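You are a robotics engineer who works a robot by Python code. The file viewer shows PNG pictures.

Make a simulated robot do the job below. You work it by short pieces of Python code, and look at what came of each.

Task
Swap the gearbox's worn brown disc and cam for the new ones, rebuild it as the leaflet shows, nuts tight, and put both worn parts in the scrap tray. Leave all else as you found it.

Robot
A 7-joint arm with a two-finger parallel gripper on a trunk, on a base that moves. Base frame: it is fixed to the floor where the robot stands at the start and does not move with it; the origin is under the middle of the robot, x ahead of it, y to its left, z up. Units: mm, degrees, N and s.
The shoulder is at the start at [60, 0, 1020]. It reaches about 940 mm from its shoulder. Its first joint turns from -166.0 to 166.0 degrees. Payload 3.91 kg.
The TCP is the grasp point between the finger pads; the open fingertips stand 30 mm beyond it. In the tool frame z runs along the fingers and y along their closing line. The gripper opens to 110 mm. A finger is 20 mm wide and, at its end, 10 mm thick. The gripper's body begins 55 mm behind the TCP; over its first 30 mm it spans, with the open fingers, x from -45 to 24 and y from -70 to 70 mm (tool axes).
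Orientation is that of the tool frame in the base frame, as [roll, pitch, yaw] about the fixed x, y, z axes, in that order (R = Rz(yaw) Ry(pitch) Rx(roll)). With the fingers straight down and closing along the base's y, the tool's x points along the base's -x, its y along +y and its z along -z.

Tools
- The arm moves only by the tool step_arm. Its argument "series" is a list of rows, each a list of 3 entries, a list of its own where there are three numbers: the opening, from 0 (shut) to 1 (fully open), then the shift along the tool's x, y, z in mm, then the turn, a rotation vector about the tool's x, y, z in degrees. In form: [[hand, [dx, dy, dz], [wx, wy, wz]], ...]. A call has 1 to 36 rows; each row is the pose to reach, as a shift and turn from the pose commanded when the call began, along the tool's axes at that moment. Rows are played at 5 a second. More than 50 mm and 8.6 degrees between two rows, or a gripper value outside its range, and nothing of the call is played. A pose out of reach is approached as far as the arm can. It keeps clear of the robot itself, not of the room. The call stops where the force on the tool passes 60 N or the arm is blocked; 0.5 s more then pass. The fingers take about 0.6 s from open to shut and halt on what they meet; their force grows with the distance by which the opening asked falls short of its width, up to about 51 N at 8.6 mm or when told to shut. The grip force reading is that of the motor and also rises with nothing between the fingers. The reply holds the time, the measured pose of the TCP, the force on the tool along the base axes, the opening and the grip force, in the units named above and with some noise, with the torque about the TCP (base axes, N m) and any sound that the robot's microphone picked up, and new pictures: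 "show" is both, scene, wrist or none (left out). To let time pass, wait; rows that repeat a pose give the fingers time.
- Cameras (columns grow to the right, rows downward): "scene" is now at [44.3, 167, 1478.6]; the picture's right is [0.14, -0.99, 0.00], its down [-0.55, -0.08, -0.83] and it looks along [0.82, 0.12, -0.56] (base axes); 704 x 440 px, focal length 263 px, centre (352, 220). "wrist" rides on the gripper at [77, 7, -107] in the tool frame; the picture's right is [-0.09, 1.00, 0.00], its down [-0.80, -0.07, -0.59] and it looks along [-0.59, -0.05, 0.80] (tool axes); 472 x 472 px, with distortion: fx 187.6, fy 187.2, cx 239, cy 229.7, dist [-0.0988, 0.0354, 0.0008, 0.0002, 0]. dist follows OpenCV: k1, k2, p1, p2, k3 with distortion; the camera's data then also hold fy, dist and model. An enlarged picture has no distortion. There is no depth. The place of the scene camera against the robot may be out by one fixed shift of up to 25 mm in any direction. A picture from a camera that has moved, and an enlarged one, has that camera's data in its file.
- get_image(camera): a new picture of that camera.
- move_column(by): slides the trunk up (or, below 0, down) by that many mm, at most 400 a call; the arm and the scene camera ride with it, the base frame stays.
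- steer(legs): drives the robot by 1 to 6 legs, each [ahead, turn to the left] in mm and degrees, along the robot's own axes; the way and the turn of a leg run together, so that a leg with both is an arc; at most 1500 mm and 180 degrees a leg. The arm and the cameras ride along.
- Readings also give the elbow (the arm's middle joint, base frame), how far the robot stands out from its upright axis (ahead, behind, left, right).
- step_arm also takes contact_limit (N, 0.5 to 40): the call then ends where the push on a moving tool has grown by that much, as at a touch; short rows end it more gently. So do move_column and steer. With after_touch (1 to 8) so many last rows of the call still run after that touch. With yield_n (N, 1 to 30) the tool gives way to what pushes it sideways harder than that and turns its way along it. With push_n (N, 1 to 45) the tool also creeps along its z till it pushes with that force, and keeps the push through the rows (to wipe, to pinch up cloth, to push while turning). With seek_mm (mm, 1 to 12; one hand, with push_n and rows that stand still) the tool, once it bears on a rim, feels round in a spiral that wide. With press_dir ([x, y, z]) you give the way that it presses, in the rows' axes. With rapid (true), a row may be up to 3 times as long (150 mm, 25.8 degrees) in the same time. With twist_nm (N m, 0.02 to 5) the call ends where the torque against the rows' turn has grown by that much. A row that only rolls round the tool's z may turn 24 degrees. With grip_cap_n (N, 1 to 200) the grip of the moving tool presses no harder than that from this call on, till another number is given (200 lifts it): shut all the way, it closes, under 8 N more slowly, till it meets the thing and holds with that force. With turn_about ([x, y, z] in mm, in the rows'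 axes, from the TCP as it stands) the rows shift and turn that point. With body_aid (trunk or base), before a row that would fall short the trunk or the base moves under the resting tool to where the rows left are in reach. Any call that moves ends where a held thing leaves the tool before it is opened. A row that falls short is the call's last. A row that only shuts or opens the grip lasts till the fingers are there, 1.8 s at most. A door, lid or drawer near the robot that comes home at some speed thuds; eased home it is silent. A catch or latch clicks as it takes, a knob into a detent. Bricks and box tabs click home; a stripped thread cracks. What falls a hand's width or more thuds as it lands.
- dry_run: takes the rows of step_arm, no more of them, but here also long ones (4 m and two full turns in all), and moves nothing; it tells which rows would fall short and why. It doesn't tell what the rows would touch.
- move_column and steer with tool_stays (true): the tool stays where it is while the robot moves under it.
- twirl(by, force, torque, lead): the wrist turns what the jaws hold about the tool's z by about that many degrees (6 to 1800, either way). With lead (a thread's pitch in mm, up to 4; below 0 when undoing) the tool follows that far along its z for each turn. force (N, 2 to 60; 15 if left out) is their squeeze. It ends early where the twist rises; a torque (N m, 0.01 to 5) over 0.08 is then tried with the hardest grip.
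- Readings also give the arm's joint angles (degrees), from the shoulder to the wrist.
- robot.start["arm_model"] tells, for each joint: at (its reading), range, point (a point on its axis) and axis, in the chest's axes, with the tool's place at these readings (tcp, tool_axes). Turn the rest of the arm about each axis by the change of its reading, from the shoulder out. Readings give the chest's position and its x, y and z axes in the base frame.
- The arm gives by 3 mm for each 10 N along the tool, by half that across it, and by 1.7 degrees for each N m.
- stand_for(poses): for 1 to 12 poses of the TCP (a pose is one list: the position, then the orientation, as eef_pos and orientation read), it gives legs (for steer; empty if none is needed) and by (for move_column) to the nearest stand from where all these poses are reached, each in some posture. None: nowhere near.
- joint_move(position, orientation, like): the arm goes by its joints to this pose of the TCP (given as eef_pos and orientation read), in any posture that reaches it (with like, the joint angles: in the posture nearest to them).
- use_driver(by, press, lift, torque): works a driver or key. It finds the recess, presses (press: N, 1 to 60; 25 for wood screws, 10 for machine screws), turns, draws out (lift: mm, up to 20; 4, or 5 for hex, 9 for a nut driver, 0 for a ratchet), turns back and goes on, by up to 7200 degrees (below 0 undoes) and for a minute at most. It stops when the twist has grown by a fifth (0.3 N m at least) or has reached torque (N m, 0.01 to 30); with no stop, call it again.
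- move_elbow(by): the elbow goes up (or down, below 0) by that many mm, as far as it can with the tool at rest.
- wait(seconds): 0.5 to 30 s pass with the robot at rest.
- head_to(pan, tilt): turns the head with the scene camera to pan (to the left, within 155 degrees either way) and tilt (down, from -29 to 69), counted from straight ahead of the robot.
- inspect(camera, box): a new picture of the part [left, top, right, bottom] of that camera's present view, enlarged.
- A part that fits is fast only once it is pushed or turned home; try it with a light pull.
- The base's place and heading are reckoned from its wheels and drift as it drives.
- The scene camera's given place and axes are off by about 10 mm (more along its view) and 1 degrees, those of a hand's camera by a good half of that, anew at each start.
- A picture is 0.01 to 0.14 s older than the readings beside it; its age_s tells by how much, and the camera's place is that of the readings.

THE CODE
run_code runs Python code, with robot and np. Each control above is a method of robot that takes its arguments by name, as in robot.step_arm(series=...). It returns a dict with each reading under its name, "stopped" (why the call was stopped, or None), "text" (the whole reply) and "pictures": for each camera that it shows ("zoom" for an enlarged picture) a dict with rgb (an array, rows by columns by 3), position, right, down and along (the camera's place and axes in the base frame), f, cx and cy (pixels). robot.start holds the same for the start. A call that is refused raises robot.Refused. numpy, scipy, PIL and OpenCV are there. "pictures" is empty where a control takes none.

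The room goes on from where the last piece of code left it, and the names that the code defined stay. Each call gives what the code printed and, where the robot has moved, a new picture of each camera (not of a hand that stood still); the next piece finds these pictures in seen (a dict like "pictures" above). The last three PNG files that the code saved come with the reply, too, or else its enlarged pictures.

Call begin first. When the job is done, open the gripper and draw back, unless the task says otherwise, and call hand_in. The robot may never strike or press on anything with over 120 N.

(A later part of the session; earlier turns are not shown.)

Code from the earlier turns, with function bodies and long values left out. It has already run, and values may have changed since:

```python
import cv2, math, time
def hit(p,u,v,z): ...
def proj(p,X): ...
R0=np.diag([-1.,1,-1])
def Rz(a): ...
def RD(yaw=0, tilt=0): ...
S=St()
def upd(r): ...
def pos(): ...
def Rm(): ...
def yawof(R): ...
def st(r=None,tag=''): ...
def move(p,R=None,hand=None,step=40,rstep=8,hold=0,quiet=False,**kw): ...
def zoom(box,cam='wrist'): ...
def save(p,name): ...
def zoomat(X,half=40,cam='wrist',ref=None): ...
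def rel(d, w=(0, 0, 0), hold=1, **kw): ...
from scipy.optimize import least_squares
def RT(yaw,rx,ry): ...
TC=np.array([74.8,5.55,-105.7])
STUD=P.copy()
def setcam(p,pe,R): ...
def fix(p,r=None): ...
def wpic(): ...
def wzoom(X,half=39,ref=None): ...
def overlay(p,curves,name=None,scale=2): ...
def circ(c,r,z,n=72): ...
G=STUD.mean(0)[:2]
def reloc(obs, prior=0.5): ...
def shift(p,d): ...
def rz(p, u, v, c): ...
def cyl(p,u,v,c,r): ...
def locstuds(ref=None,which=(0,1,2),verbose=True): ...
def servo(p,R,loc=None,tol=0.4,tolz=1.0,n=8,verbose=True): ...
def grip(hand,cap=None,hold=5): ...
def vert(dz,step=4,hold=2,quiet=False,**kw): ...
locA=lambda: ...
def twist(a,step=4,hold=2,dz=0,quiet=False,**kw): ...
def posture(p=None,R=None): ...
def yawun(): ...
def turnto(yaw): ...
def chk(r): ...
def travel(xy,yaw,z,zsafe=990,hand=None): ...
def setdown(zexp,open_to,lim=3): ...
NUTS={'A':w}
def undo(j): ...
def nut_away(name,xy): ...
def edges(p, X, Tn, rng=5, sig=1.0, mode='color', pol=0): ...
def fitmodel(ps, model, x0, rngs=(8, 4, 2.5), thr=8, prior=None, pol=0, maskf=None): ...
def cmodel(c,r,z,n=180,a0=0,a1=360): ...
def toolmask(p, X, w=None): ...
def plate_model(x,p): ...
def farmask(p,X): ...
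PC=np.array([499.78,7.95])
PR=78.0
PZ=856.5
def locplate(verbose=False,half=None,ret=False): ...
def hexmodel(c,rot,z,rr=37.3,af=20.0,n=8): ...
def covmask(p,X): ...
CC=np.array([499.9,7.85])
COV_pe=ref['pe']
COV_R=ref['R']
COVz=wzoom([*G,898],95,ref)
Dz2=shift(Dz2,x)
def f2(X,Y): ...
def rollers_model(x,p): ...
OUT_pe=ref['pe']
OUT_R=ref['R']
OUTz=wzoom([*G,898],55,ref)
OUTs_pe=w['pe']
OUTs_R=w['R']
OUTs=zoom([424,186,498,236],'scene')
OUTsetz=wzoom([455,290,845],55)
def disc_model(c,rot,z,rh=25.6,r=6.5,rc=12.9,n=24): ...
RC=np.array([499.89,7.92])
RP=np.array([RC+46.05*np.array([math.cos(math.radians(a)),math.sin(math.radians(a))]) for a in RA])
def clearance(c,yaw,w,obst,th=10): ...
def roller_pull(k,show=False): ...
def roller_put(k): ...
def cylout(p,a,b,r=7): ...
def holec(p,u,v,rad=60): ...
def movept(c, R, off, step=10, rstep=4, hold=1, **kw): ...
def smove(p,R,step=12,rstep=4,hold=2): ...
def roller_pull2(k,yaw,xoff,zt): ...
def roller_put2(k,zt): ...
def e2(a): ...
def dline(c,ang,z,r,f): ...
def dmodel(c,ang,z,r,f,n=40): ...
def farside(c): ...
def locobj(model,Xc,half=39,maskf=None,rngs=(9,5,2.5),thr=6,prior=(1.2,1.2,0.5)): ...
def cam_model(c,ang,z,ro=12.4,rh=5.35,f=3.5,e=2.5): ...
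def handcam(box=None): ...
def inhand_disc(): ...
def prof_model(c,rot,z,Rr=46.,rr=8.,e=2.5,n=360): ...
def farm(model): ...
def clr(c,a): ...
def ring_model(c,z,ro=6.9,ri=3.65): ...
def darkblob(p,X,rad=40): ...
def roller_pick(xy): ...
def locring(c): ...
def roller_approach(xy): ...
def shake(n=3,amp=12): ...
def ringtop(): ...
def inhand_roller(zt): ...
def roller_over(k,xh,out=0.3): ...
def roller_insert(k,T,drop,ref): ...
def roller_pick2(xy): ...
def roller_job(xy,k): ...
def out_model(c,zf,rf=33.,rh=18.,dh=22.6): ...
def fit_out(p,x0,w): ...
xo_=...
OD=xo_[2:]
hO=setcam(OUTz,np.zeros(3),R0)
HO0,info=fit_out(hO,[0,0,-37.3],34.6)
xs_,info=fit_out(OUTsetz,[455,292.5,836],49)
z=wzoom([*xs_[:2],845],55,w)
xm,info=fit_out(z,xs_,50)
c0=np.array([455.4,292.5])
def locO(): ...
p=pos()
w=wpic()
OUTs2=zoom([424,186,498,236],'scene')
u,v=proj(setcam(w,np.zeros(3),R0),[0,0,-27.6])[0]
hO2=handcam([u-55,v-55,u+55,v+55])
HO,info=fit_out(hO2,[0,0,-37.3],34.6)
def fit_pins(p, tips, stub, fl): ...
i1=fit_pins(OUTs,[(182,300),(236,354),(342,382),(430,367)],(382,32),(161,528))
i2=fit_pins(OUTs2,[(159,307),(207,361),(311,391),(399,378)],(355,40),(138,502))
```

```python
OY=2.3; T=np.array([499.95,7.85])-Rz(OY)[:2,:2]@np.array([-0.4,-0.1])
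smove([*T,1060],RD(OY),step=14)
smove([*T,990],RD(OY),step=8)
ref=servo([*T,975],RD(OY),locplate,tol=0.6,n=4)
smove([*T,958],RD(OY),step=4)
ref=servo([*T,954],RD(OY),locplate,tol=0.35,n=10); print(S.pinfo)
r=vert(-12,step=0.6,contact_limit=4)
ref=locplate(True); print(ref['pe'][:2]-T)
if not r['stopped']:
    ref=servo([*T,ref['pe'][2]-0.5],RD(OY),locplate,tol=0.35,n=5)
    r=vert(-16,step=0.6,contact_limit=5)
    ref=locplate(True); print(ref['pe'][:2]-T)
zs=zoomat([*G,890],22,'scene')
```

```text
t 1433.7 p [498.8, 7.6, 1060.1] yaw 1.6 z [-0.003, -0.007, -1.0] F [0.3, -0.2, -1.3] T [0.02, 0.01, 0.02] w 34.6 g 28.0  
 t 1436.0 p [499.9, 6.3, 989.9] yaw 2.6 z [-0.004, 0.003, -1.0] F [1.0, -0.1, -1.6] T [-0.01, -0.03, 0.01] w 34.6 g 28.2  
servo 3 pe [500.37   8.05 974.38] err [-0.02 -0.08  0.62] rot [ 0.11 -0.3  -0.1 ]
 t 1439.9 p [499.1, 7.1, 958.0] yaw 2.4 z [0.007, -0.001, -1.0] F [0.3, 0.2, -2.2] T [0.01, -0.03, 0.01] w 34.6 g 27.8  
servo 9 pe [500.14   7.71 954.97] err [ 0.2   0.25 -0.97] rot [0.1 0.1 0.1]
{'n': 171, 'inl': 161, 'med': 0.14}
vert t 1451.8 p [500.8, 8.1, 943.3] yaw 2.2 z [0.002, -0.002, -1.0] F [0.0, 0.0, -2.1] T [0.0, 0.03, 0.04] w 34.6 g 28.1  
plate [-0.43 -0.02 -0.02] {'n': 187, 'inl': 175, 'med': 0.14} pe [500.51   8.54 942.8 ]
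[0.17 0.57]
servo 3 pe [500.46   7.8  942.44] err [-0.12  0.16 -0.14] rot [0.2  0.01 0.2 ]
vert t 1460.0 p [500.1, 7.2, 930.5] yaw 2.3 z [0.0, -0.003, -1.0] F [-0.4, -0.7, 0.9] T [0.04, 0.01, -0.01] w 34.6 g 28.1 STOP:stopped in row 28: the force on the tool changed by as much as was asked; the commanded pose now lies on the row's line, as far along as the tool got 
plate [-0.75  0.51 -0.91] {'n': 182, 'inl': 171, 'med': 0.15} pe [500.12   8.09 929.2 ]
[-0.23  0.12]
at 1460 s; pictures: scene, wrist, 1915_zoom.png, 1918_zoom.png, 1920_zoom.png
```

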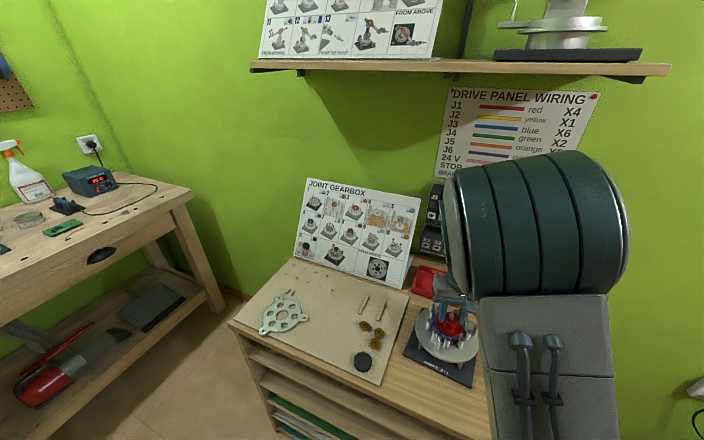

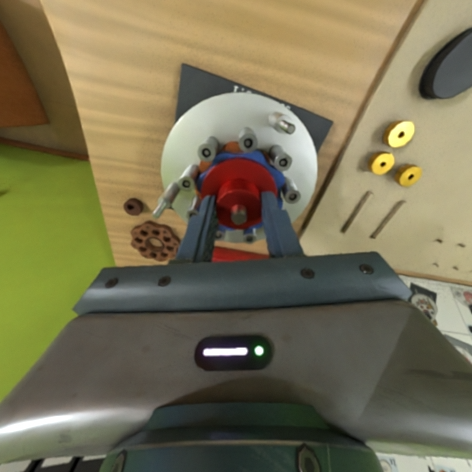

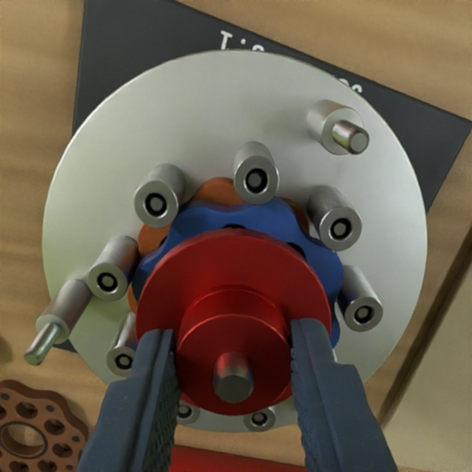

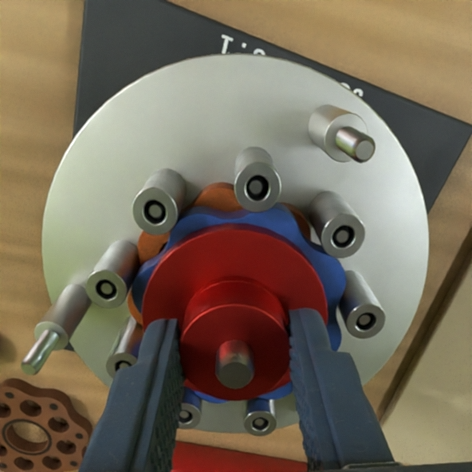

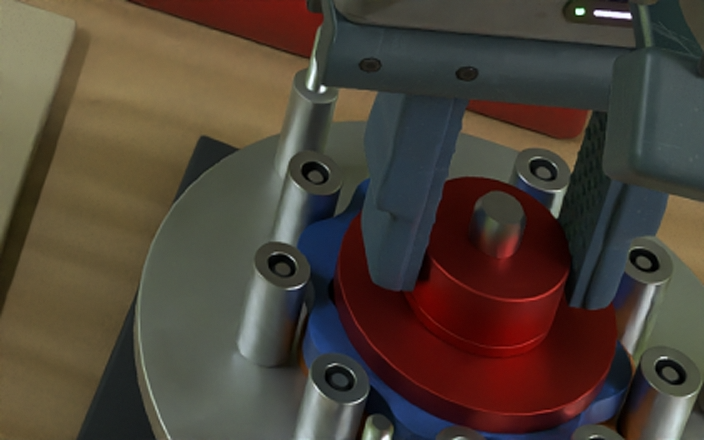

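```python
grip(0.37,hold=3); grip(0.46,hold=2)
chk(vert(35,step=5))
ref=locplate(True); Wz=wzoom([*G,898],55,ref); OUTnow=Wz
x,info=fitmodel([Wz],lambda x,p:cmodel(x[:2],33.1,888.3,120),RC,rngs=(6,3,2),thr=4,maskf=toolmask); print('flange centre',x,info); OC=x
chk(move([500,130,1010],RD(-90),hand=1.0,quiet=True))
r=chk(move([500,130,955],RT(-90,0,-45),hold=3))
D0=wpic(); Ez_=wzoom([*G,875],70,D0); Ez2=wzoom([*G,885],39,D0)
x,info=fitmodel([Ez_],lambda x,p:cmodel(PC-x[:2],PR,PZ-x[2],240),[0,0,0],prior=[.5,.5,.5],rngs=(3,2,2)); print(x,info)
Ez2=shift(Ez2,x)
cur=[circ(RC,33,888.2),circ(RC,18,910.7)]+[circ(RP[k],7,888.6) for k in range(9)]
save(np.hstack([overlay(Dz2,cur)[::-1,::-1],overlay(Ez2,cur)[::-1,::-1]]),'side.png')
chk(move([500,130,1010],RD(-90),quiet=True))
```

```text
grip t 1460.9 p [500.1, 7.4, 930.4] yaw 2.3 z [0.0, -0.003, -1.0] F [-0.1, -0.3, 0.7] T [0.03, -0.02, -0.01] w 40.5 g 0.0  
grip t 1461.7 p [500.2, 7.5, 930.3] yaw 2.3 z [0.0, -0.003, -1.0] F [0.5, 0.0, -0.5] T [-0.02, 0.0, 0.0] w 50.4 g 0.0  
vert t 1463.6 p [500.3, 7.6, 964.3] yaw 2.3 z [0.0, -0.003, -1.0] F [0.4, -1.1, 1.2] T [-0.02, 0.0, 0.01] w 50.4 g 0.0  
plate [-0.03  0.41  0.04] {'n': 183, 'inl': 176, 'med': 0.13} pe [500.44   8.14 964.25]
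flange centre [499.08   7.71] {'n': 108, 'inl': 69, 'med': 0.52}
 t 1468.4 p [501.7, 130.9, 956.0] yaw -89.7 z [0.005, -0.707, -0.707] F [-0.3, -0.6, -0.4] T [-0.03, 0.01, 0.0] w 110.0 g 0.1  
[ 0.46  1.91 -0.89] {'n': 150, 'inl': 138, 'med': 0.23}
at 1470 s; pictures: scene, wrist, side.png
```

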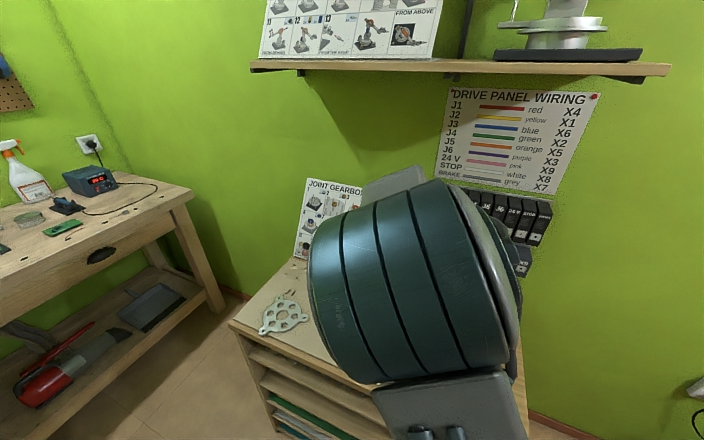

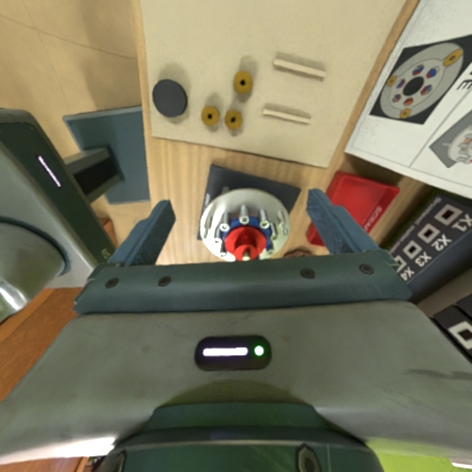

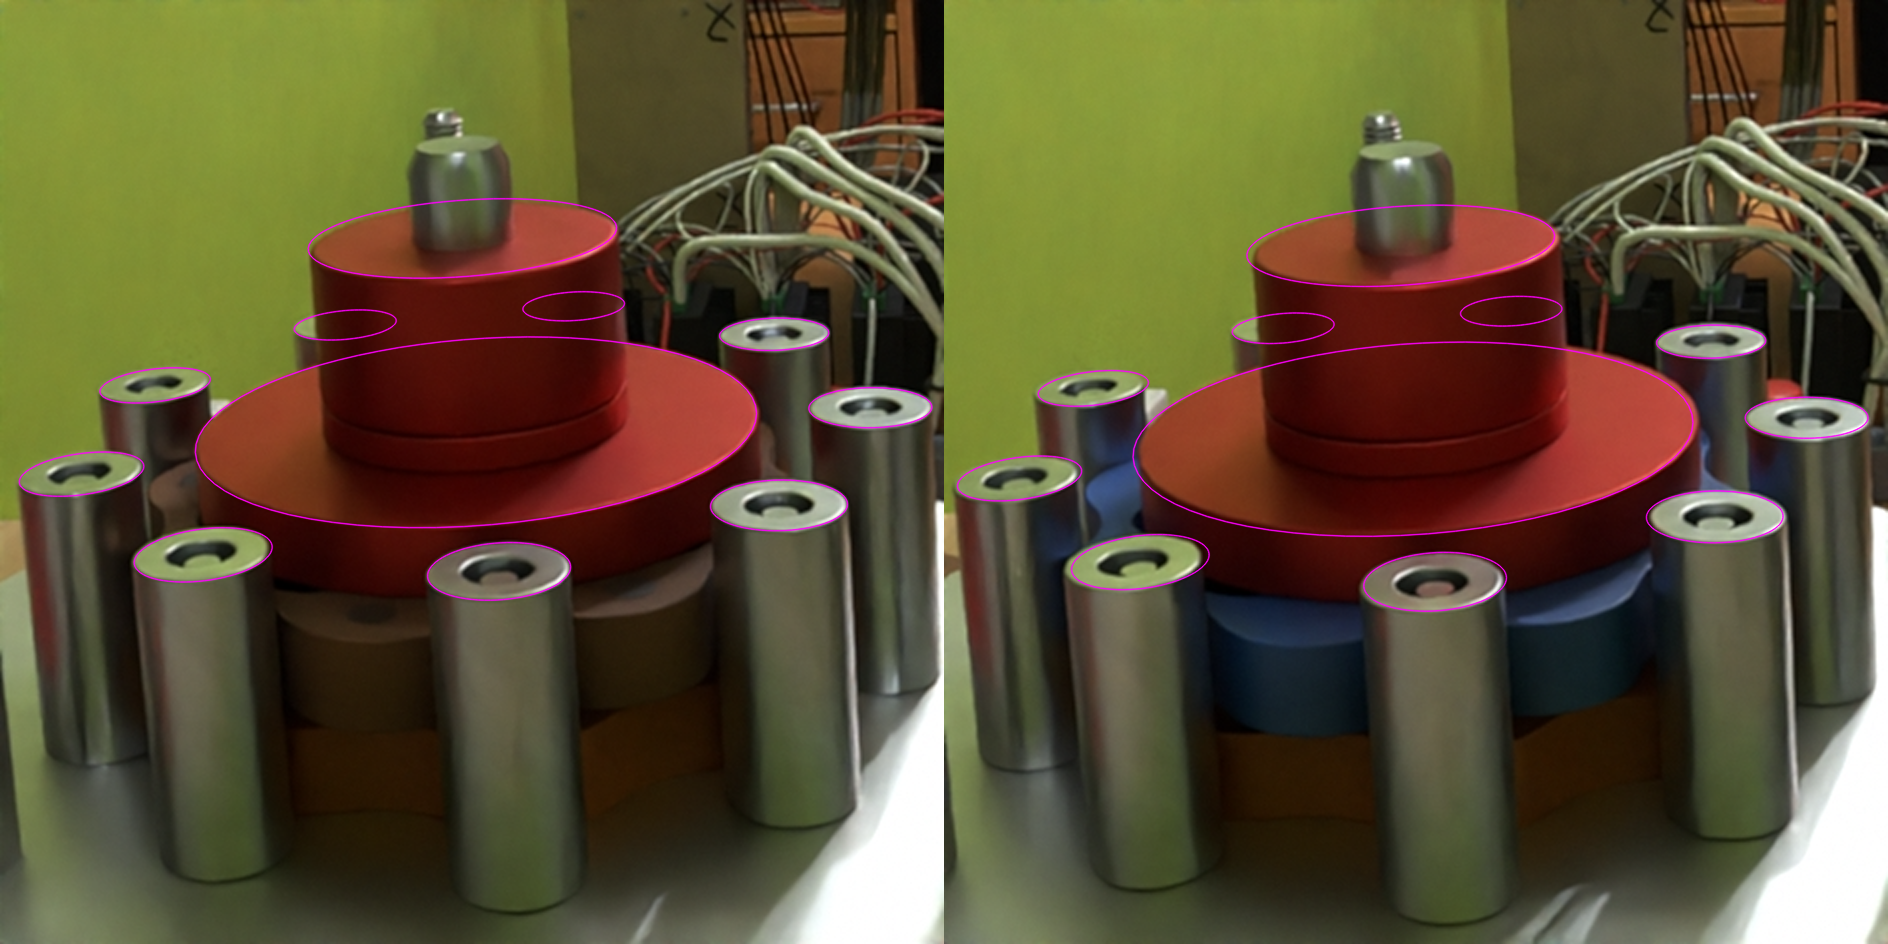

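```python
travel([510.5,459.5],-30,880,zsafe=990,hand=1.0)
w=wpic(); z=wzoom([510.5,459.5,814],90,w)
x,info=fitmodel([z],lambda x,p:hexmodel(x[:2],x[2],x[3],37.31,20),[510.8,459.5,0.3,813.5],rngs=(7,4,2),maskf=toolmask); print('hex',x,info); CV=x
X,N=hexmodel(x[:2],x[2],x[3],37.31,20)
overlay(z,[circ(x[:2],54.1,x[3])]+[X[i:i+8] for i in range(0,len(X),8)],'ov.png')
locV=locobj(lambda p:hexmodel(CV[:2],CV[2],CV[3],37.31,20),np.r_[CV[:2],CV[3]],half=80,prior=(2,2,2),rngs=(7,4,2))
VY=-30+CV[2]
smove([*CV[:2],CV[3]+38],RD(VY),step=5)
ref=servo([*CV[:2],CV[3]+33],RD(VY),locV,tol=0.35,n=12); print(S.pinfo)
r=vert(-9.5,step=0.8,contact_limit=3)
ref=locV(); print(ref['pe']-np.r_[CV[:2],CV[3]],S.pinfo)
```

```text
t 1474.4 p [510.3, 458.8, 878.8] yaw -30.0 z [0.006, -0.003, -1.0] F [-0.8, 0.1, -0.4] T [0.0, 0.01, -0.05] w 110.0 g 0.1  
hex [511.36 458.93   0.48 813.36] {'n': 283, 'inl': 277, 'med': 0.17}
 t 1476.1 p [512.6, 459.3, 850.8] yaw -29.7 z [-0.005, 0.003, -1.0] F [-0.6, 0.2, 0.3] T [-0.01, -0.01, 0.01] w 110.0 g 0.0  
servo 11 pe [511.21 459.07 845.88] err [ 0.15 -0.14  0.49] rot [ 0.09 -0.05 -0.12]
(array([-0.01, -0.91, -0.53]), {'n': 284, 'inl': 262, 'med': 0.23})
vert t 1487.2 p [510.2, 458.1, 838.2] yaw -29.5 z [-0.002, 0.001, -1.0] F [0.1, -0.6, 0.7] T [-0.02, -0.05, 0.01] w 109.9 g 0.0  
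[-0.12 -0.57 23.76] (array([ 0.4 , -0.14, -0.66]), {'n': 286, 'inl': 234, 'med': 0.31})
at 1487 s; pictures: scene, wrist, ov.png
```

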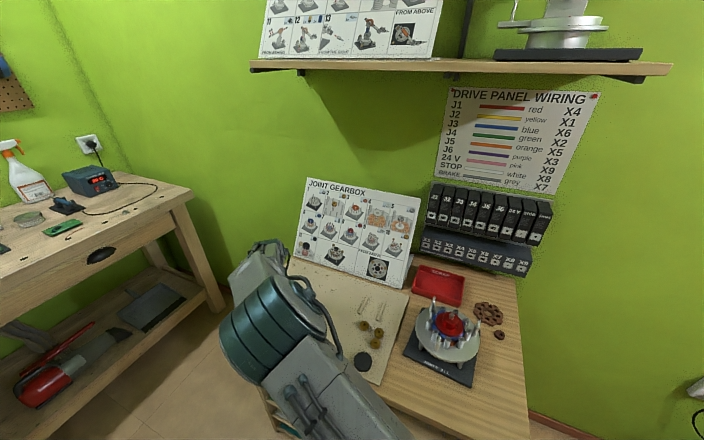

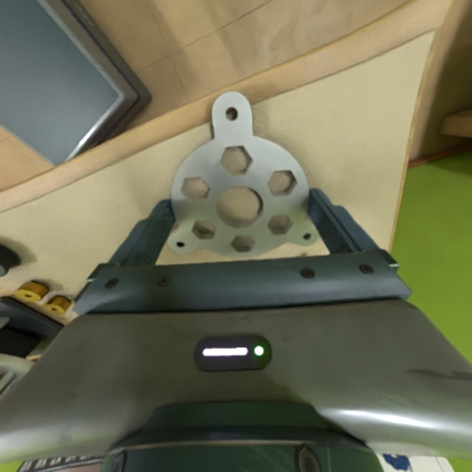

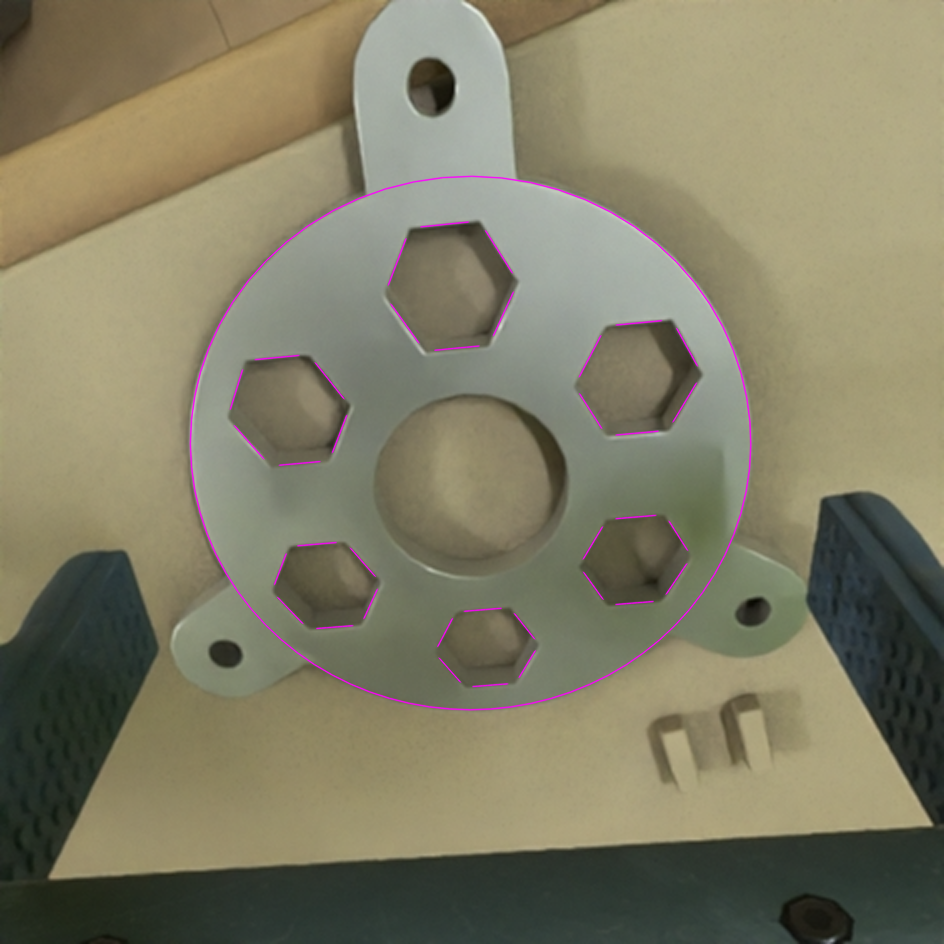

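```python
r=grip(0,30,6)
chk(vert(10,step=1.5,contact_limit=8))
p=pos(); smove([p[0],p[1],968],Rm(),step=8)
smove([*CC,968],RD(-30),step=14)
boxV=[150,85,330,265]
def inhand_cover():
    h=handcam(boxV)
    def m(x,p):
        X,N=hexmodel(x[:2],x[2],x[3],37.31,20); X=X.copy(); X[:,2]+=math.tan(math.radians(x[4]))*X[:,0]; return X,N
    x,info=fitmodel([h],m,[0,0,30,-23.7,0],rngs=(7,4,2),maskf=toolmask,prior=[3,3,3,3,1]); print('in hand',x,info)
    X,N=m(x,h); overlay(h,[X[i:i+8] for i in range(0,len(X),8)]+[circ(x[:2]+66.1*e2(x[2]+a),3.5,x[3]) for a in (30,150,270)],'ov.png'); return x
HV=inhand_cover()
hc=setcam(COVz,np.zeros(3),R0)
x,info=fitmodel([hc],lambda x,p:hexmodel(x[:2],x[2],x[3],37.31,20),[0,0,30,-23.7],rngs=(7,4,2),maskf=toolmask); print('orig in hand',x,info,COV_pe,yawof(COV_R))
print('stud angles',[math.degrees(math.atan2(*(s[:2]-G)[::-1])) for s in STUD])
```

```text
grip t 1488.8 p [510.1, 459.6, 837.8] yaw -29.5 z [0.0, 0.0, -1.0] F [0.6, 0.8, 0.0] T [0.02, -0.08, -0.03] w 106.9 g 29.0  
vert t 1490.8 p [510.3, 459.1, 847.4] yaw -29.5 z [-0.002, 0.001, -1.0] F [0.1, -0.6, -0.9] T [-0.02, 0.0, -0.02] w 106.9 g 29.6  
 t 1494.5 p [511.2, 458.7, 968.3] yaw -29.5 z [-0.002, 0.001, -1.0] F [0.3, 0.5, -1.1] T [0.02, -0.02, -0.01] w 106.9 g 29.3  
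 t 1501.6 p [501.4, 8.0, 969.9] yaw -29.9 z [-0.001, -0.005, -1.0] F [0.0, -0.6, -1.2] T [0.01, 0.0, 0.02] w 106.9 g 29.9  
in hand [ -0.04  -0.29  29.77 -23.93   0.08] {'n': 240, 'inl': 203, 'med': 0.33}
orig in hand [  0.74  -0.32  30.02 -23.48] {'n': 252, 'inl': 230, 'med': 0.25} [499.36   8.2  921.72] -30.000523600503488
stud angles [149.9744253246879, 29.960898035570185, -90.04032684276956]
at 1502 s; pictures: scene, wrist, ov.png
```

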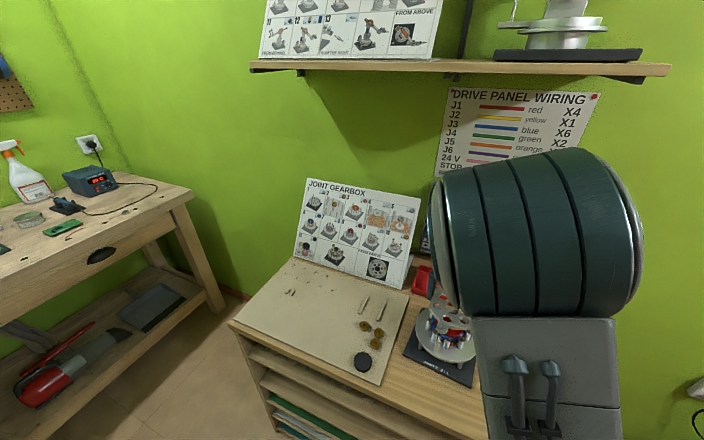

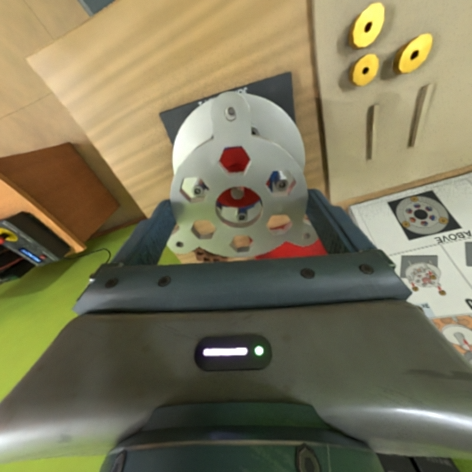

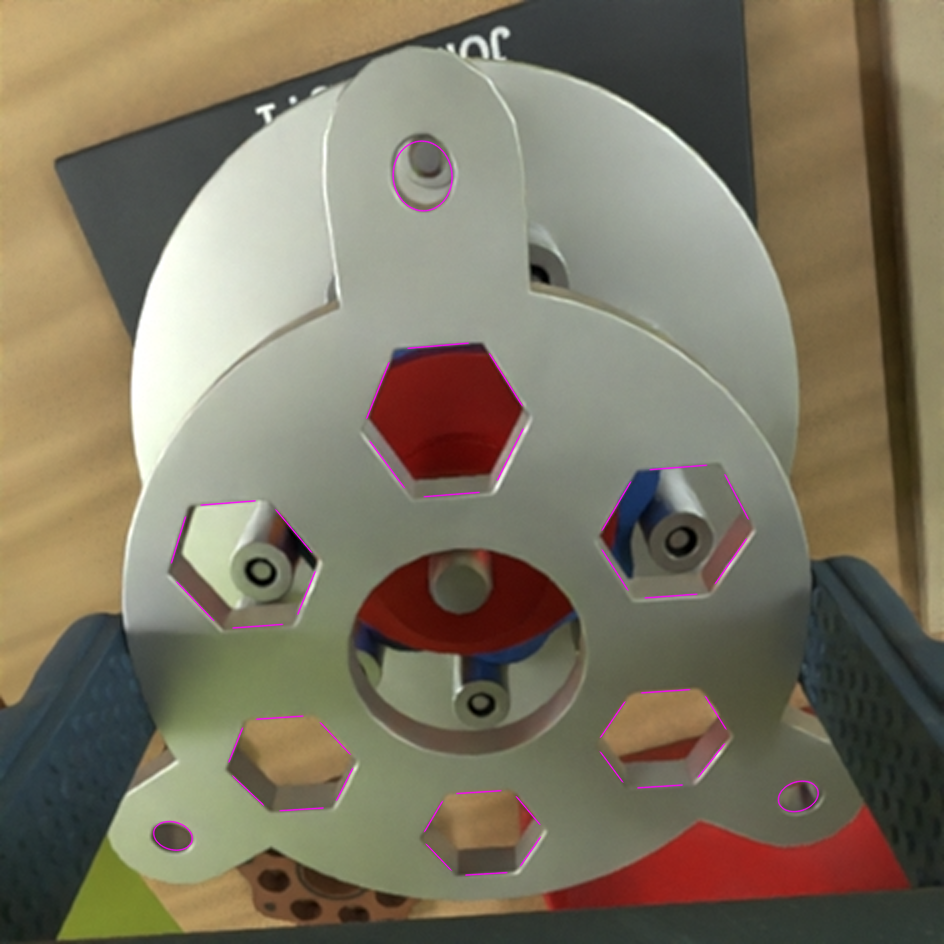

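```python
_toolmask=toolmask
def toolmask(p,X,w=None):
    ok=_toolmask(p,X,w)
    if getattr(S,'occ',None):
        Q=(X-p['pe'])@p['R']
        for zt,cx,cy,rr in S.occ:
            s=(zt-TC[2])/(Q[:,2]-TC[2]); q=TC+(Q-TC)*s[:,None]
            ok&=np.hypot(q[:,0]-cx,q[:,1]-cy)>rr
    return ok
S.occ=[(27,0,0,58),(27,66,0,16),(27,55,0,16)]
VY=-0.03-HV[2]; T=np.array([499.8,7.9])-Rz(VY)[:2,:2]@HV[:2]; print(T,VY)
smove([*T,950],RD(VY),step=4)
ref=servo([*T,945.5],RD(VY),locplate,tol=0.35,n=10); print(S.pinfo)
r=vert(-9,step=0.5,contact_limit=4)
ref=locplate(True); print(ref['pe'][:2]-T)
if not r['stopped']:
    r=vert(-18,step=0.7,contact_limit=7)
    ref=locplate(True); print(ref['pe'][:2]-T)
HV2=inhand_cover()
```

```text
[499.98   8.13] -29.798688532492175
 t 1503.2 p [498.5, 6.7, 949.4] yaw -29.9 z [0.0, 0.004, -1.0] F [-0.2, -0.2, -1.7] T [0.01, 0.01, -0.01] w 106.9 g 30.4  
servo 1 pe [500.09   8.45 946.47] err [-0.11 -0.31 -0.97] rot [-0.22  0.01  0.1 ]
{'n': 103, 'inl': 101, 'med': 0.11}
vert t 1508.0 p [499.7, 8.2, 936.1] yaw -29.9 z [-0.001, 0.002, -1.0] F [0.2, -0.9, -0.3] T [-0.03, 0.02, -0.01] w 106.9 g 29.4  
plate [0.52 0.16 0.77] {'n': 110, 'inl': 107, 'med': 0.11} pe [500.25   8.72 937.34]
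[0.27 0.59]
vert t 1514.0 p [499.4, 8.2, 921.7] yaw -29.9 z [-0.001, 0.002, -1.0] F [0.7, -0.5, 1.1] T [-0.12, 0.05, -0.1] w 106.9 g 29.9 STOP:stopped in row 28: the force on the tool changed by as much as was asked; the commanded pose now lies on the row's line, as far along as the tool got 
plate [-0.09 -0.27  0.01] {'n': 110, 'inl': 105, 'med': 0.14} pe [500.39   8.74 921.83]
[0.41 0.6 ]
in hand [  0.    0.   30.  -23.7   0. ] {'n': 5, 'inl': 5, 'med': 0.0}
at 1514 s; pictures: scene, wrist, ov.png
```

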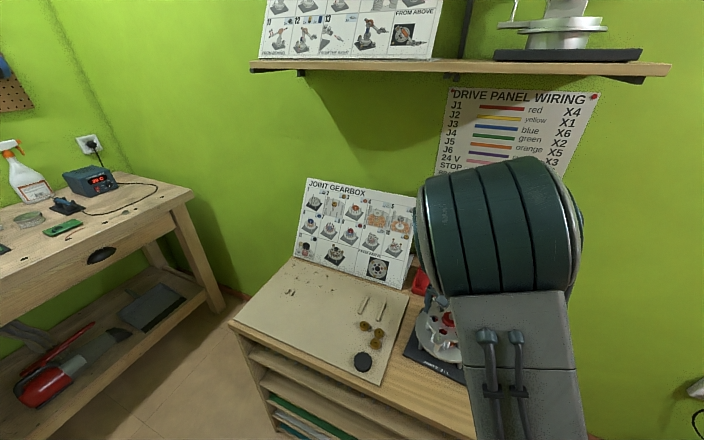

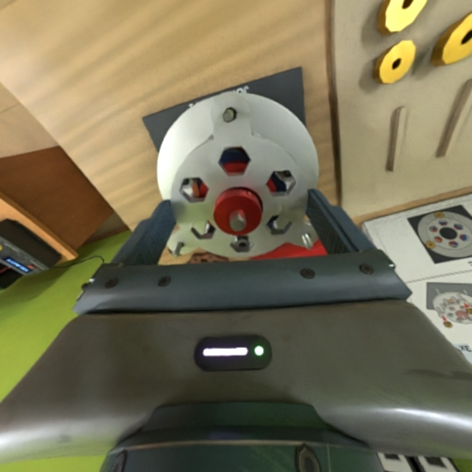

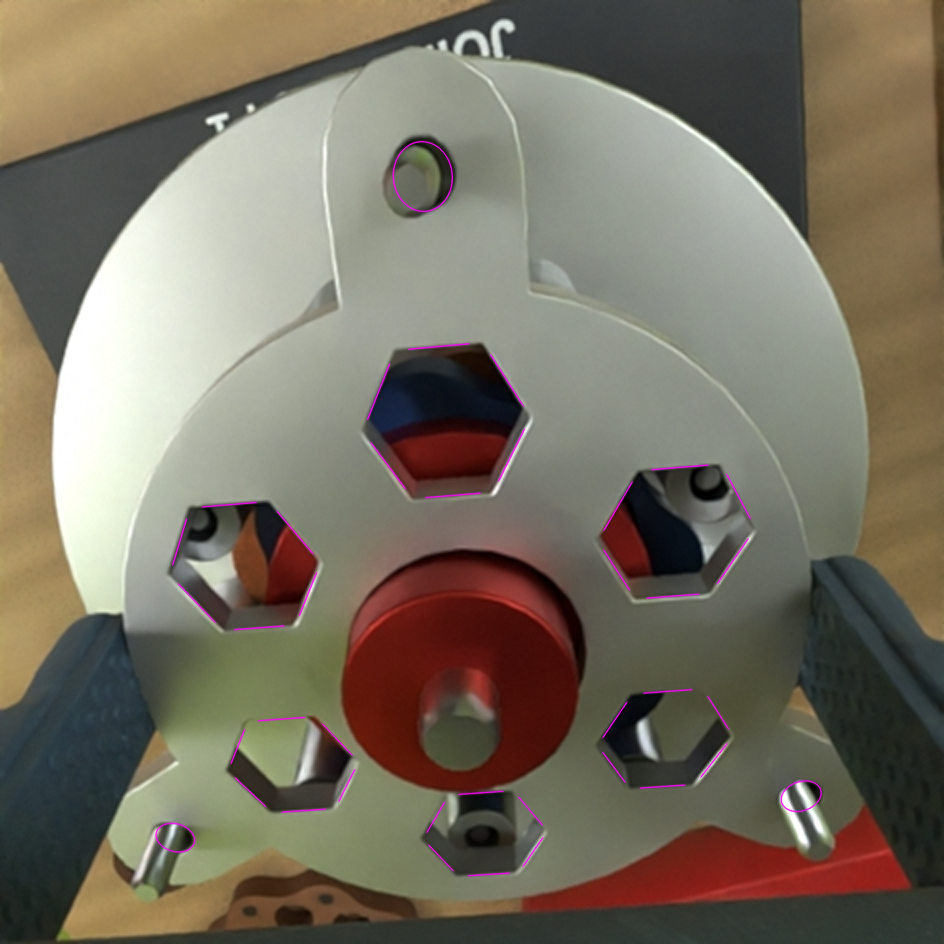

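```python
ref=servo([*T,922.1],RD(VY),locplate,tol=0.35,tolz=0.5,n=5)
grip(1.0,hold=4)
r=vert(10,step=1,contact_limit=4); chk(r)
S.occ=None
chk(vert(45,step=8))
ref=locplate(True); z=wzoom([*G,898],75,ref)
x,info=fitmodel([z],lambda x,p:hexmodel(x[:2],x[2],x[3],37.31,20),[*G,0,898],rngs=(5,2.5,1.5)); print('cover',x,info)
NH=11.8; NZ=807.6+NH
def locnut(c):
    def loc():
        ref=wpic(); z=wzoom(np.r_[c,NZ],39,ref); c0=darkblob(z,np.r_[c,NZ],45)[:2]
        x,info=fitmodel([z],lambda x,p:cmodel(x[:2],x[2],NZ,48),[*c0,3.3],rngs=(6,3,2),thr=3,prior=[3,3,.2]); S.pinfo=(x.round(2),info); S.pz=z
        return shift(ref,np.r_[np.array(c)-x[:2],0])
    return loc
def nut_pick(xy):
    travel(xy,0,865,zsafe=965,hand=0.35)
    loc=locnut(np.array(xy)); loc(); print(S.pinfo); x=S.pinfo[0][:2]
    assert np.linalg.norm(x-np.array(xy))<4 and S.pinfo[1]['med']<1.2
    loc=locnut(x)
    smove([*x,855],RD(0),step=5)
    ref=servo([*x,854],RD(0),loc,tol=0.6,tolz=1.5,n=4)
    chk(vert(NZ+20-ref['pe'][2],step=2,contact_limit=3,quiet=True))
    ref=servo([*x,NZ+20],RD(0),loc,tol=0.5,tolz=1.0,n=5); print(S.pinfo)
    r=grip(0,25,8); assert 21<r['width']<27
    zt=NZ-wpic()['pe'][2]
    chk(vert(8,step=2,quiet=True))
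    return inhand_nut(zt)
def inhand_nut(zt):
    h=handcam(); c0=darkblob(h,np.array([0,0,zt]),45)[:2]
    x,info=fitmodel([h],lambda x,p:cmodel(x[:2],x[2],zt,48),[*c0,3.3],rngs=(6,3,2),thr=3,prior=[3,3,.2]); print('in hand',x,zt,info)
    return np.r_[x[:2],zt],overlay(h,[circ(x[:2],x[2],zt),circ(x[:2],13,zt)],scale=1)
xh,im=nut_pick(NUTS['B']['pe'][:2]); save(im,'ov.png')
```

```text
servo 4 pe [499.71   7.43 921.86] err [0.27 0.7  0.24] rot [-0.04  0.14  0.  ]
grip t 1518.6 p [499.3, 7.0, 921.6] yaw -29.9 z [0.002, 0.001, -1.0] F [0.5, -0.5, -0.5] T [-0.02, 0.02, 0.02] w 109.9 g 0.0  
vert t 1521.2 p [499.5, 7.6, 930.4] yaw -29.9 z [0.002, 0.001, -1.0] F [-0.1, -0.4, -0.1] T [-0.01, -0.02, -0.01] w 109.9 g 0.0  
vert t 1522.9 p [499.3, 5.9, 977.3] yaw -29.9 z [0.002, 0.001, -1.0] F [-0.8, -0.3, -0.7] T [0.02, 0.0, -0.01] w 109.9 g 0.1  
plate [-0.56  1.02 -0.15] {'n': 161, 'inl': 149, 'med': 0.13} pe [499.39   7.33 977.21]
cover [499.64   7.17  -0.11 897.93] {'n': 268, 'inl': 249, 'med': 0.19}
 t 1527.3 p [511.8, 219.9, 865.8] yaw -0.1 z [0.0, 0.005, -1.0] F [0.3, 0.5, 0.0] T [0.0, -0.04, 0.0] w 38.5 g 0.1  
(array([512.34, 220.48,   3.37]), {'n': 51, 'inl': 51, 'med': 0.08})
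 t 1528.3 p [511.9, 219.0, 854.5] yaw -0.0 z [0.002, -0.003, -1.0] F [0.4, -0.7, 0.4] T [-0.03, -0.01, 0.01] w 38.5 g 0.0  
servo 0 pe [512.38 220.76 854.53] err [-0.04 -0.28 -0.53] rot [0.2 0.1 0. ]
servo 4 pe [511.9  220.67 839.83] err [ 0.44 -0.19 -0.43] rot [ 0.2  0.1 -0.4]
(array([512.25, 219.8 ,   3.38]), {'n': 51, 'inl': 51, 'med': 0.07})
grip t 1535.7 p [511.8, 219.4, 838.8] yaw 0.4 z [0.002, -0.003, -1.0] F [-1.0, -0.6, -0.2] T [-0.01, 0.0, 0.0] w 23.2 g 22.8  
in hand [ 0.43 -0.22  3.36] -20.17967268982534 {'n': 29, 'inl': 25, 'med': 0.12}
at 1537 s; pictures: scene, wrist, ov.png
```

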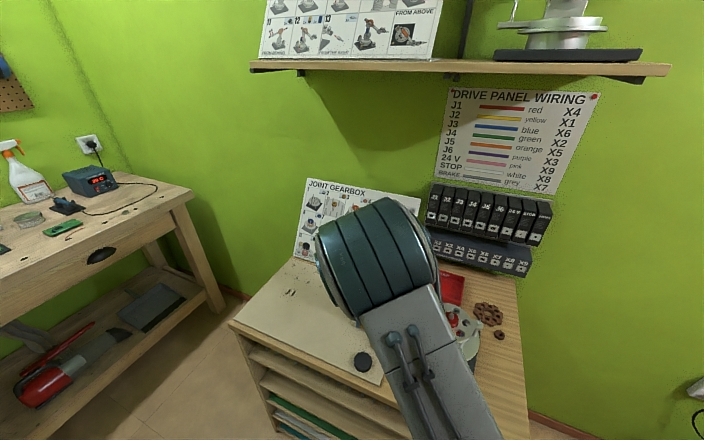

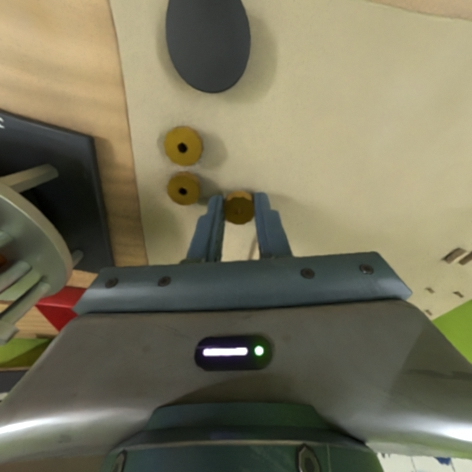

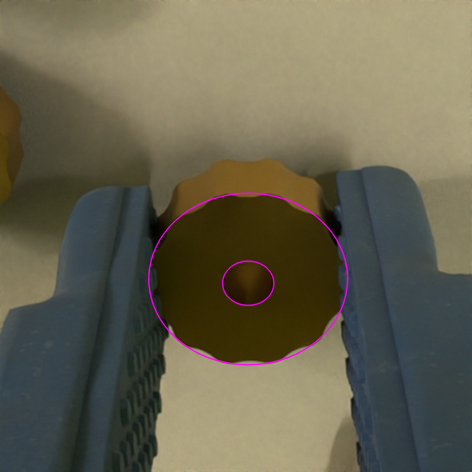

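```python
def nut_on(j,xh,yaw=100):
    T=STUD[j][:2]-Rz(yaw)[:2,:2]@xh[:2]; drop=NH-xh[2]
    p=pos(); smove([p[0],p[1],960],Rm(),step=8)
    smove([*T,960],RD(yaw),step=14,rstep=5)
    ref=servo([*T,916+drop],RD(yaw),locplate,tol=0.4,n=10); print(S.pinfo)
    r=vert(-15,step=0.6,contact_limit=4)
    ref=locplate(True); print('nut bottom',ref['pe'][2]-drop,'off',ref['pe'][:2]-T)
    return T,drop
T,drop=nut_on(1,xh)
h=handcam(); zs=zoomat(STUD[1],22,'scene')
```

```text
t 1540.5 p [512.6, 220.9, 959.3] yaw 0.4 z [0.002, -0.003, -1.0] F [-0.4, 0.6, 0.4] T [0.02, 0.03, -0.02] w 23.2 g 22.4  
 t 1545.0 p [555.1, 40.0, 960.3] yaw 99.5 z [-0.007, -0.001, -1.0] F [0.2, -0.5, 0.3] T [-0.02, 0.04, 0.0] w 23.2 g 22.1  
servo 1 pe [556.93  40.68 948.27] err [ 0.1  -0.11 -0.29] rot [-0.15  0.28 -0.1 ]
{'n': 123, 'inl': 114, 'med': 0.1}
vert t 1549.3 p [557.2, 42.6, 938.3] yaw 100.1 z [0.005, 0.003, -1.0] F [-0.5, 3.2, 0.5] T [0.08, 0.04, 0.0] w 23.2 g 22.5 STOP:stopped in row 15: the force on the tool changed by as much as was asked; the commanded pose now lies on the row's line, as far along as the tool got 
plate [-0.81 -1.26  0.57] {'n': 115, 'inl': 108, 'med': 0.13} pe [556.7   41.16 939.  ]
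nut bottom 907.0243073382798 off [-0.34  0.59]
at 1549 s; pictures: scene, wrist, 2057_zoom.png, 2058_zoom.png, 2060_zoom.png
```

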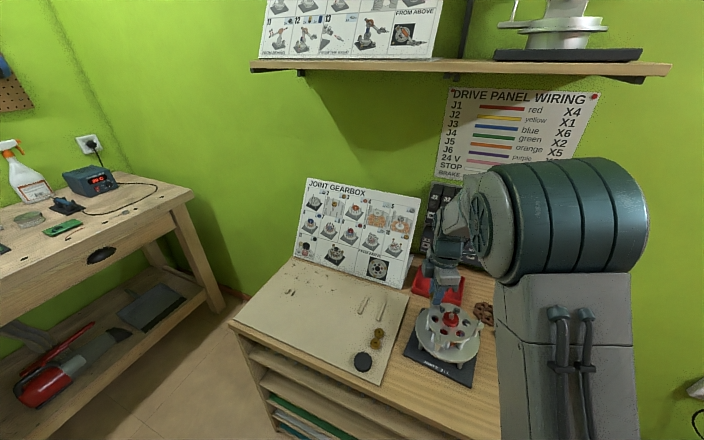

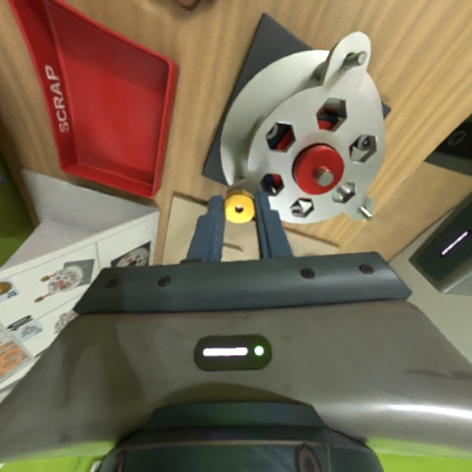

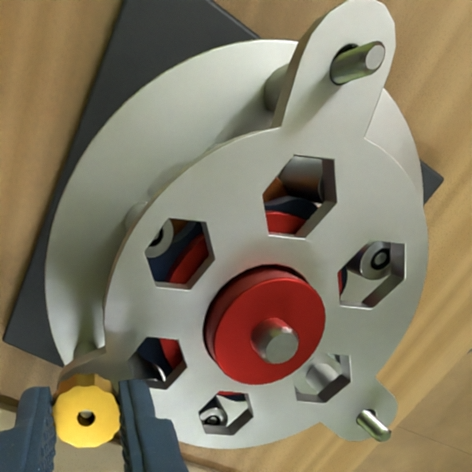

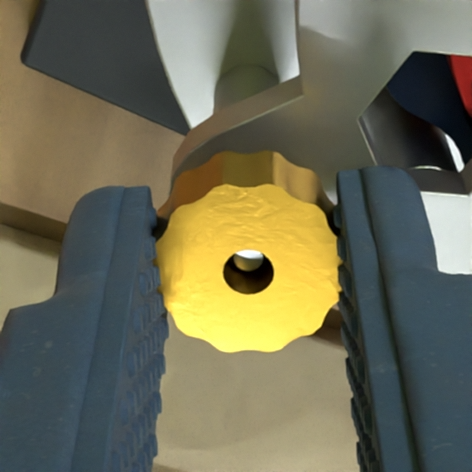

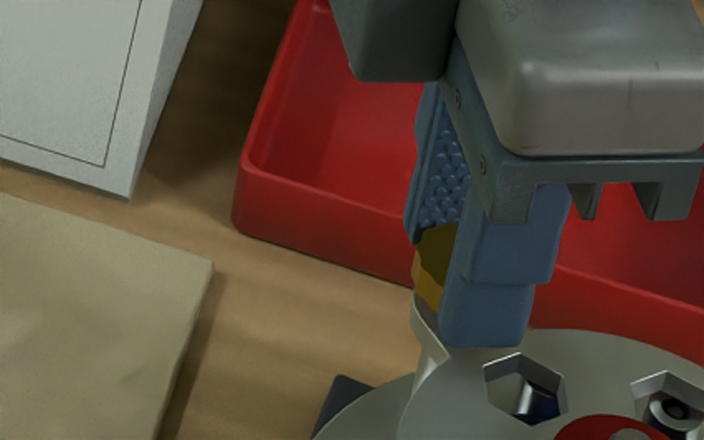

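```python
def meanF():
    r=upd(robot.wait(seconds=1.0)); return np.array(r['mean force'])
def relieve(n=4,tol=1.2):
    for i in range(n):
        F=meanF(); print('  F',F)
        if np.linalg.norm(F[:2])<tol: break
        rel([F[0]*0.17,F[1]*0.17,0],hold=2)
    return F
relieve()
for i in range(3):
    r=vert(-6,step=0.5,contact_limit=5)
    ref=locplate(); print('nut bottom',ref['pe'][2]-drop,'off',ref['pe'][:2]-T)
    F=relieve()
    if i>0 and abs(ref['pe'][2]-zprev)<0.4: break
    zprev=ref['pe'][2]
h=handcam()
```

```text
F [-0.45  2.82  0.17]
  F [-0.65  2.87 -0.03]
  F [-0.59  0.67 -2.67]
vert t 1555.4 p [557.2, 42.7, 938.3] yaw 100.1 z [0.005, 0.003, -1.0] F [-0.8, -0.2, -0.3] T [0.02, 0.01, 0.0] w 23.2 g 21.9 STOP:stopped in row 6: the force on the tool changed by as much as was asked; the commanded pose now lies on the row's line, as far along as the tool got 
nut bottom 907.1586098781909 off [-0.35  0.52]
  F [-0.3  -0.9   0.22]
vert t 1558.5 p [557.2, 42.7, 938.3] yaw 100.0 z [0.005, 0.001, -1.0] F [-0.1, -2.0, 0.6] T [0.04, -0.03, 0.0] w 23.2 g 22.8 STOP:stopped in row 8: the force on the tool changed by as much as was asked; the commanded pose now lies on the row's line, as far along as the tool got 
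nut bottom 907.0568876757949 off [-0.31  0.56]
  F [-0.19 -0.28  0.31]
at 1559 s; pictures: scene, wrist, 2069_zoom.png, 2073_zoom.png, 2075_zoom.png
```

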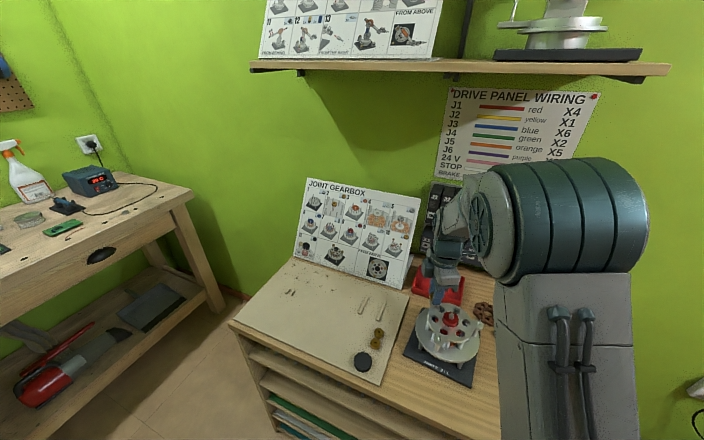

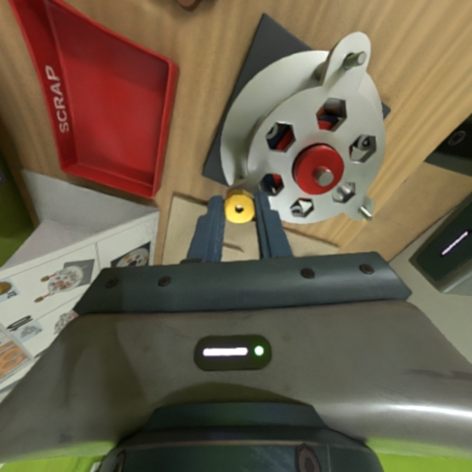

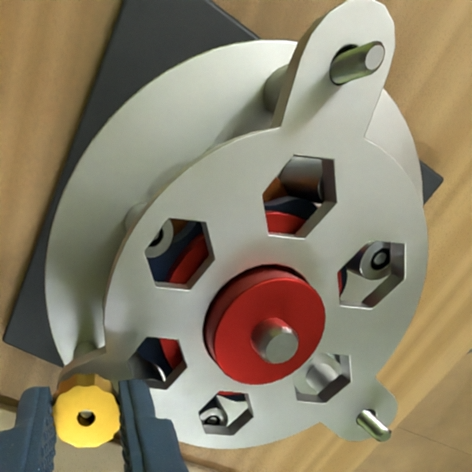

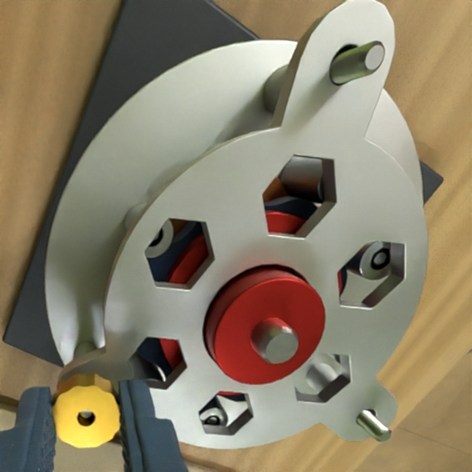

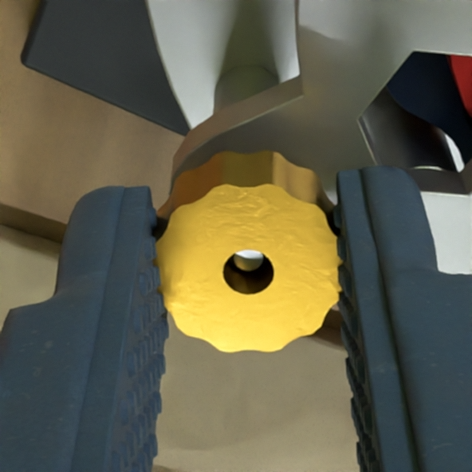

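```python
r=upd(robot.twirl(by=720,force=20,lead=1.0,torque=0.4)); st(r); print(r['text'].split('head pan')[1],r['joint angles'])
def nutcheck(j):
    ref=locplate(); z=wzoom(STUD[j],39,ref)
    x,info=fitmodel([z],lambda x,p:cmodel(STUD[j][:2],3.36,x[0],48),[S.nz],rngs=(10,5,2.5),thr=3); print('nut top',x,info,'tcp',ref['pe'])
    return overlay(z,[circ(STUD[j][:2],3.36,x[0]),circ(STUD[j][:2],13,x[0]),(circ(STUD[j][:2],1.8,913.1),(0,255,255))],scale=1)
S.nz=916.9; save(nutcheck(1),'ov.png')
```

```text
t 1596.0 p [556.3, 41.3, 936.8] yaw -80.4 z [-0.002, -0.007, -1.0] F [0.3, -0.6, -0.2] T [0.02, -0.02, 0.03] w 37.3 g 0.0  
, tilt: [8.0, 33.8]
fingers rolled: 720.0
strokes: 5 [-29.4, 30.8, -32.3, 103.1, 19.8, 51.9, 68.8]
nut top [915.18] {'n': 45, 'inl': 25, 'med': 0.63} tcp [557.48  42.22 937.62]
at 1596 s; pictures: scene, wrist, ov.png
```

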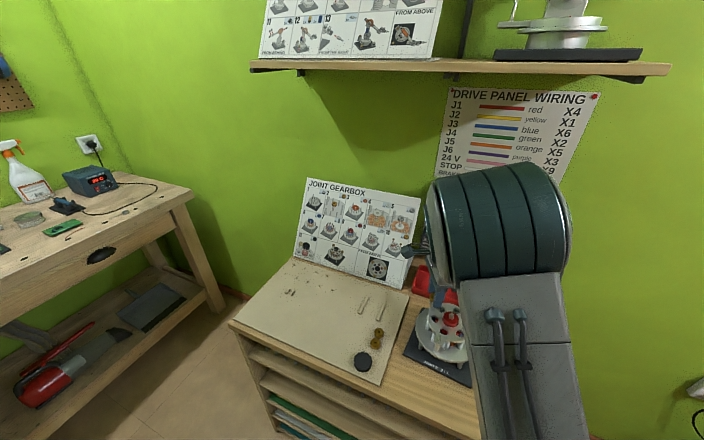

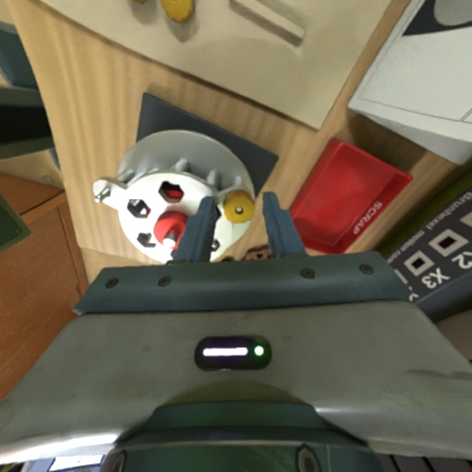

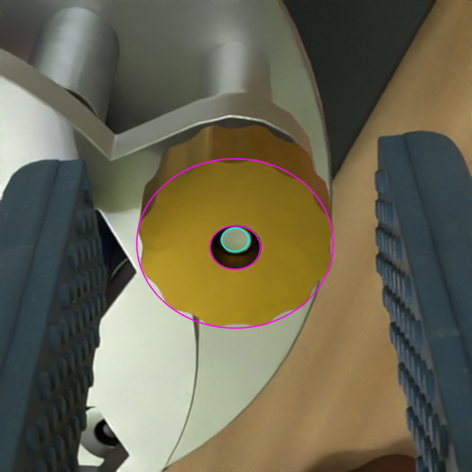

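```python
ref=servo([*STUD[1][:2],935.3],RD(yawof(Rm())),locplate,tol=0.4,tolz=0.7,n=6)
r=upd(robot.twirl(by=1080,force=20,lead=1.0,torque=0.4)); st(r); print(r['text'].split('head pan')[1],r['joint angles'])
S.nz=913.2; save(nutcheck(1),'ov.png')
```

```text
servo 5 pe [557.71  41.05 935.31] err [-0.53 -0.02 -0.01] rot [ 0.1   0.02 -0.2 ]
 t 1663.8 p [558.3, 41.0, 932.1] yaw -156.2 z [-0.005, -0.002, -1.0] F [0.0, -0.4, 0.0] T [0.0, 0.03, -0.01] w 36.7 g 0.0 STOP:the twist at the wrist rose to the torque asked for 
, tilt: [8.0, 33.8]
fingers rolled: 793.0
strokes: 8
stopped: the twist at the wrist rose to the torque asked for [-37.0, 34.6, -43.5, 103.2, 28.7, 54.0, 137.3]
nut top [912.05] {'n': 47, 'inl': 44, 'med': 0.28} tcp [558.37  41.55 931.81]
at 1664 s; pictures: scene, wrist, ov.png
```

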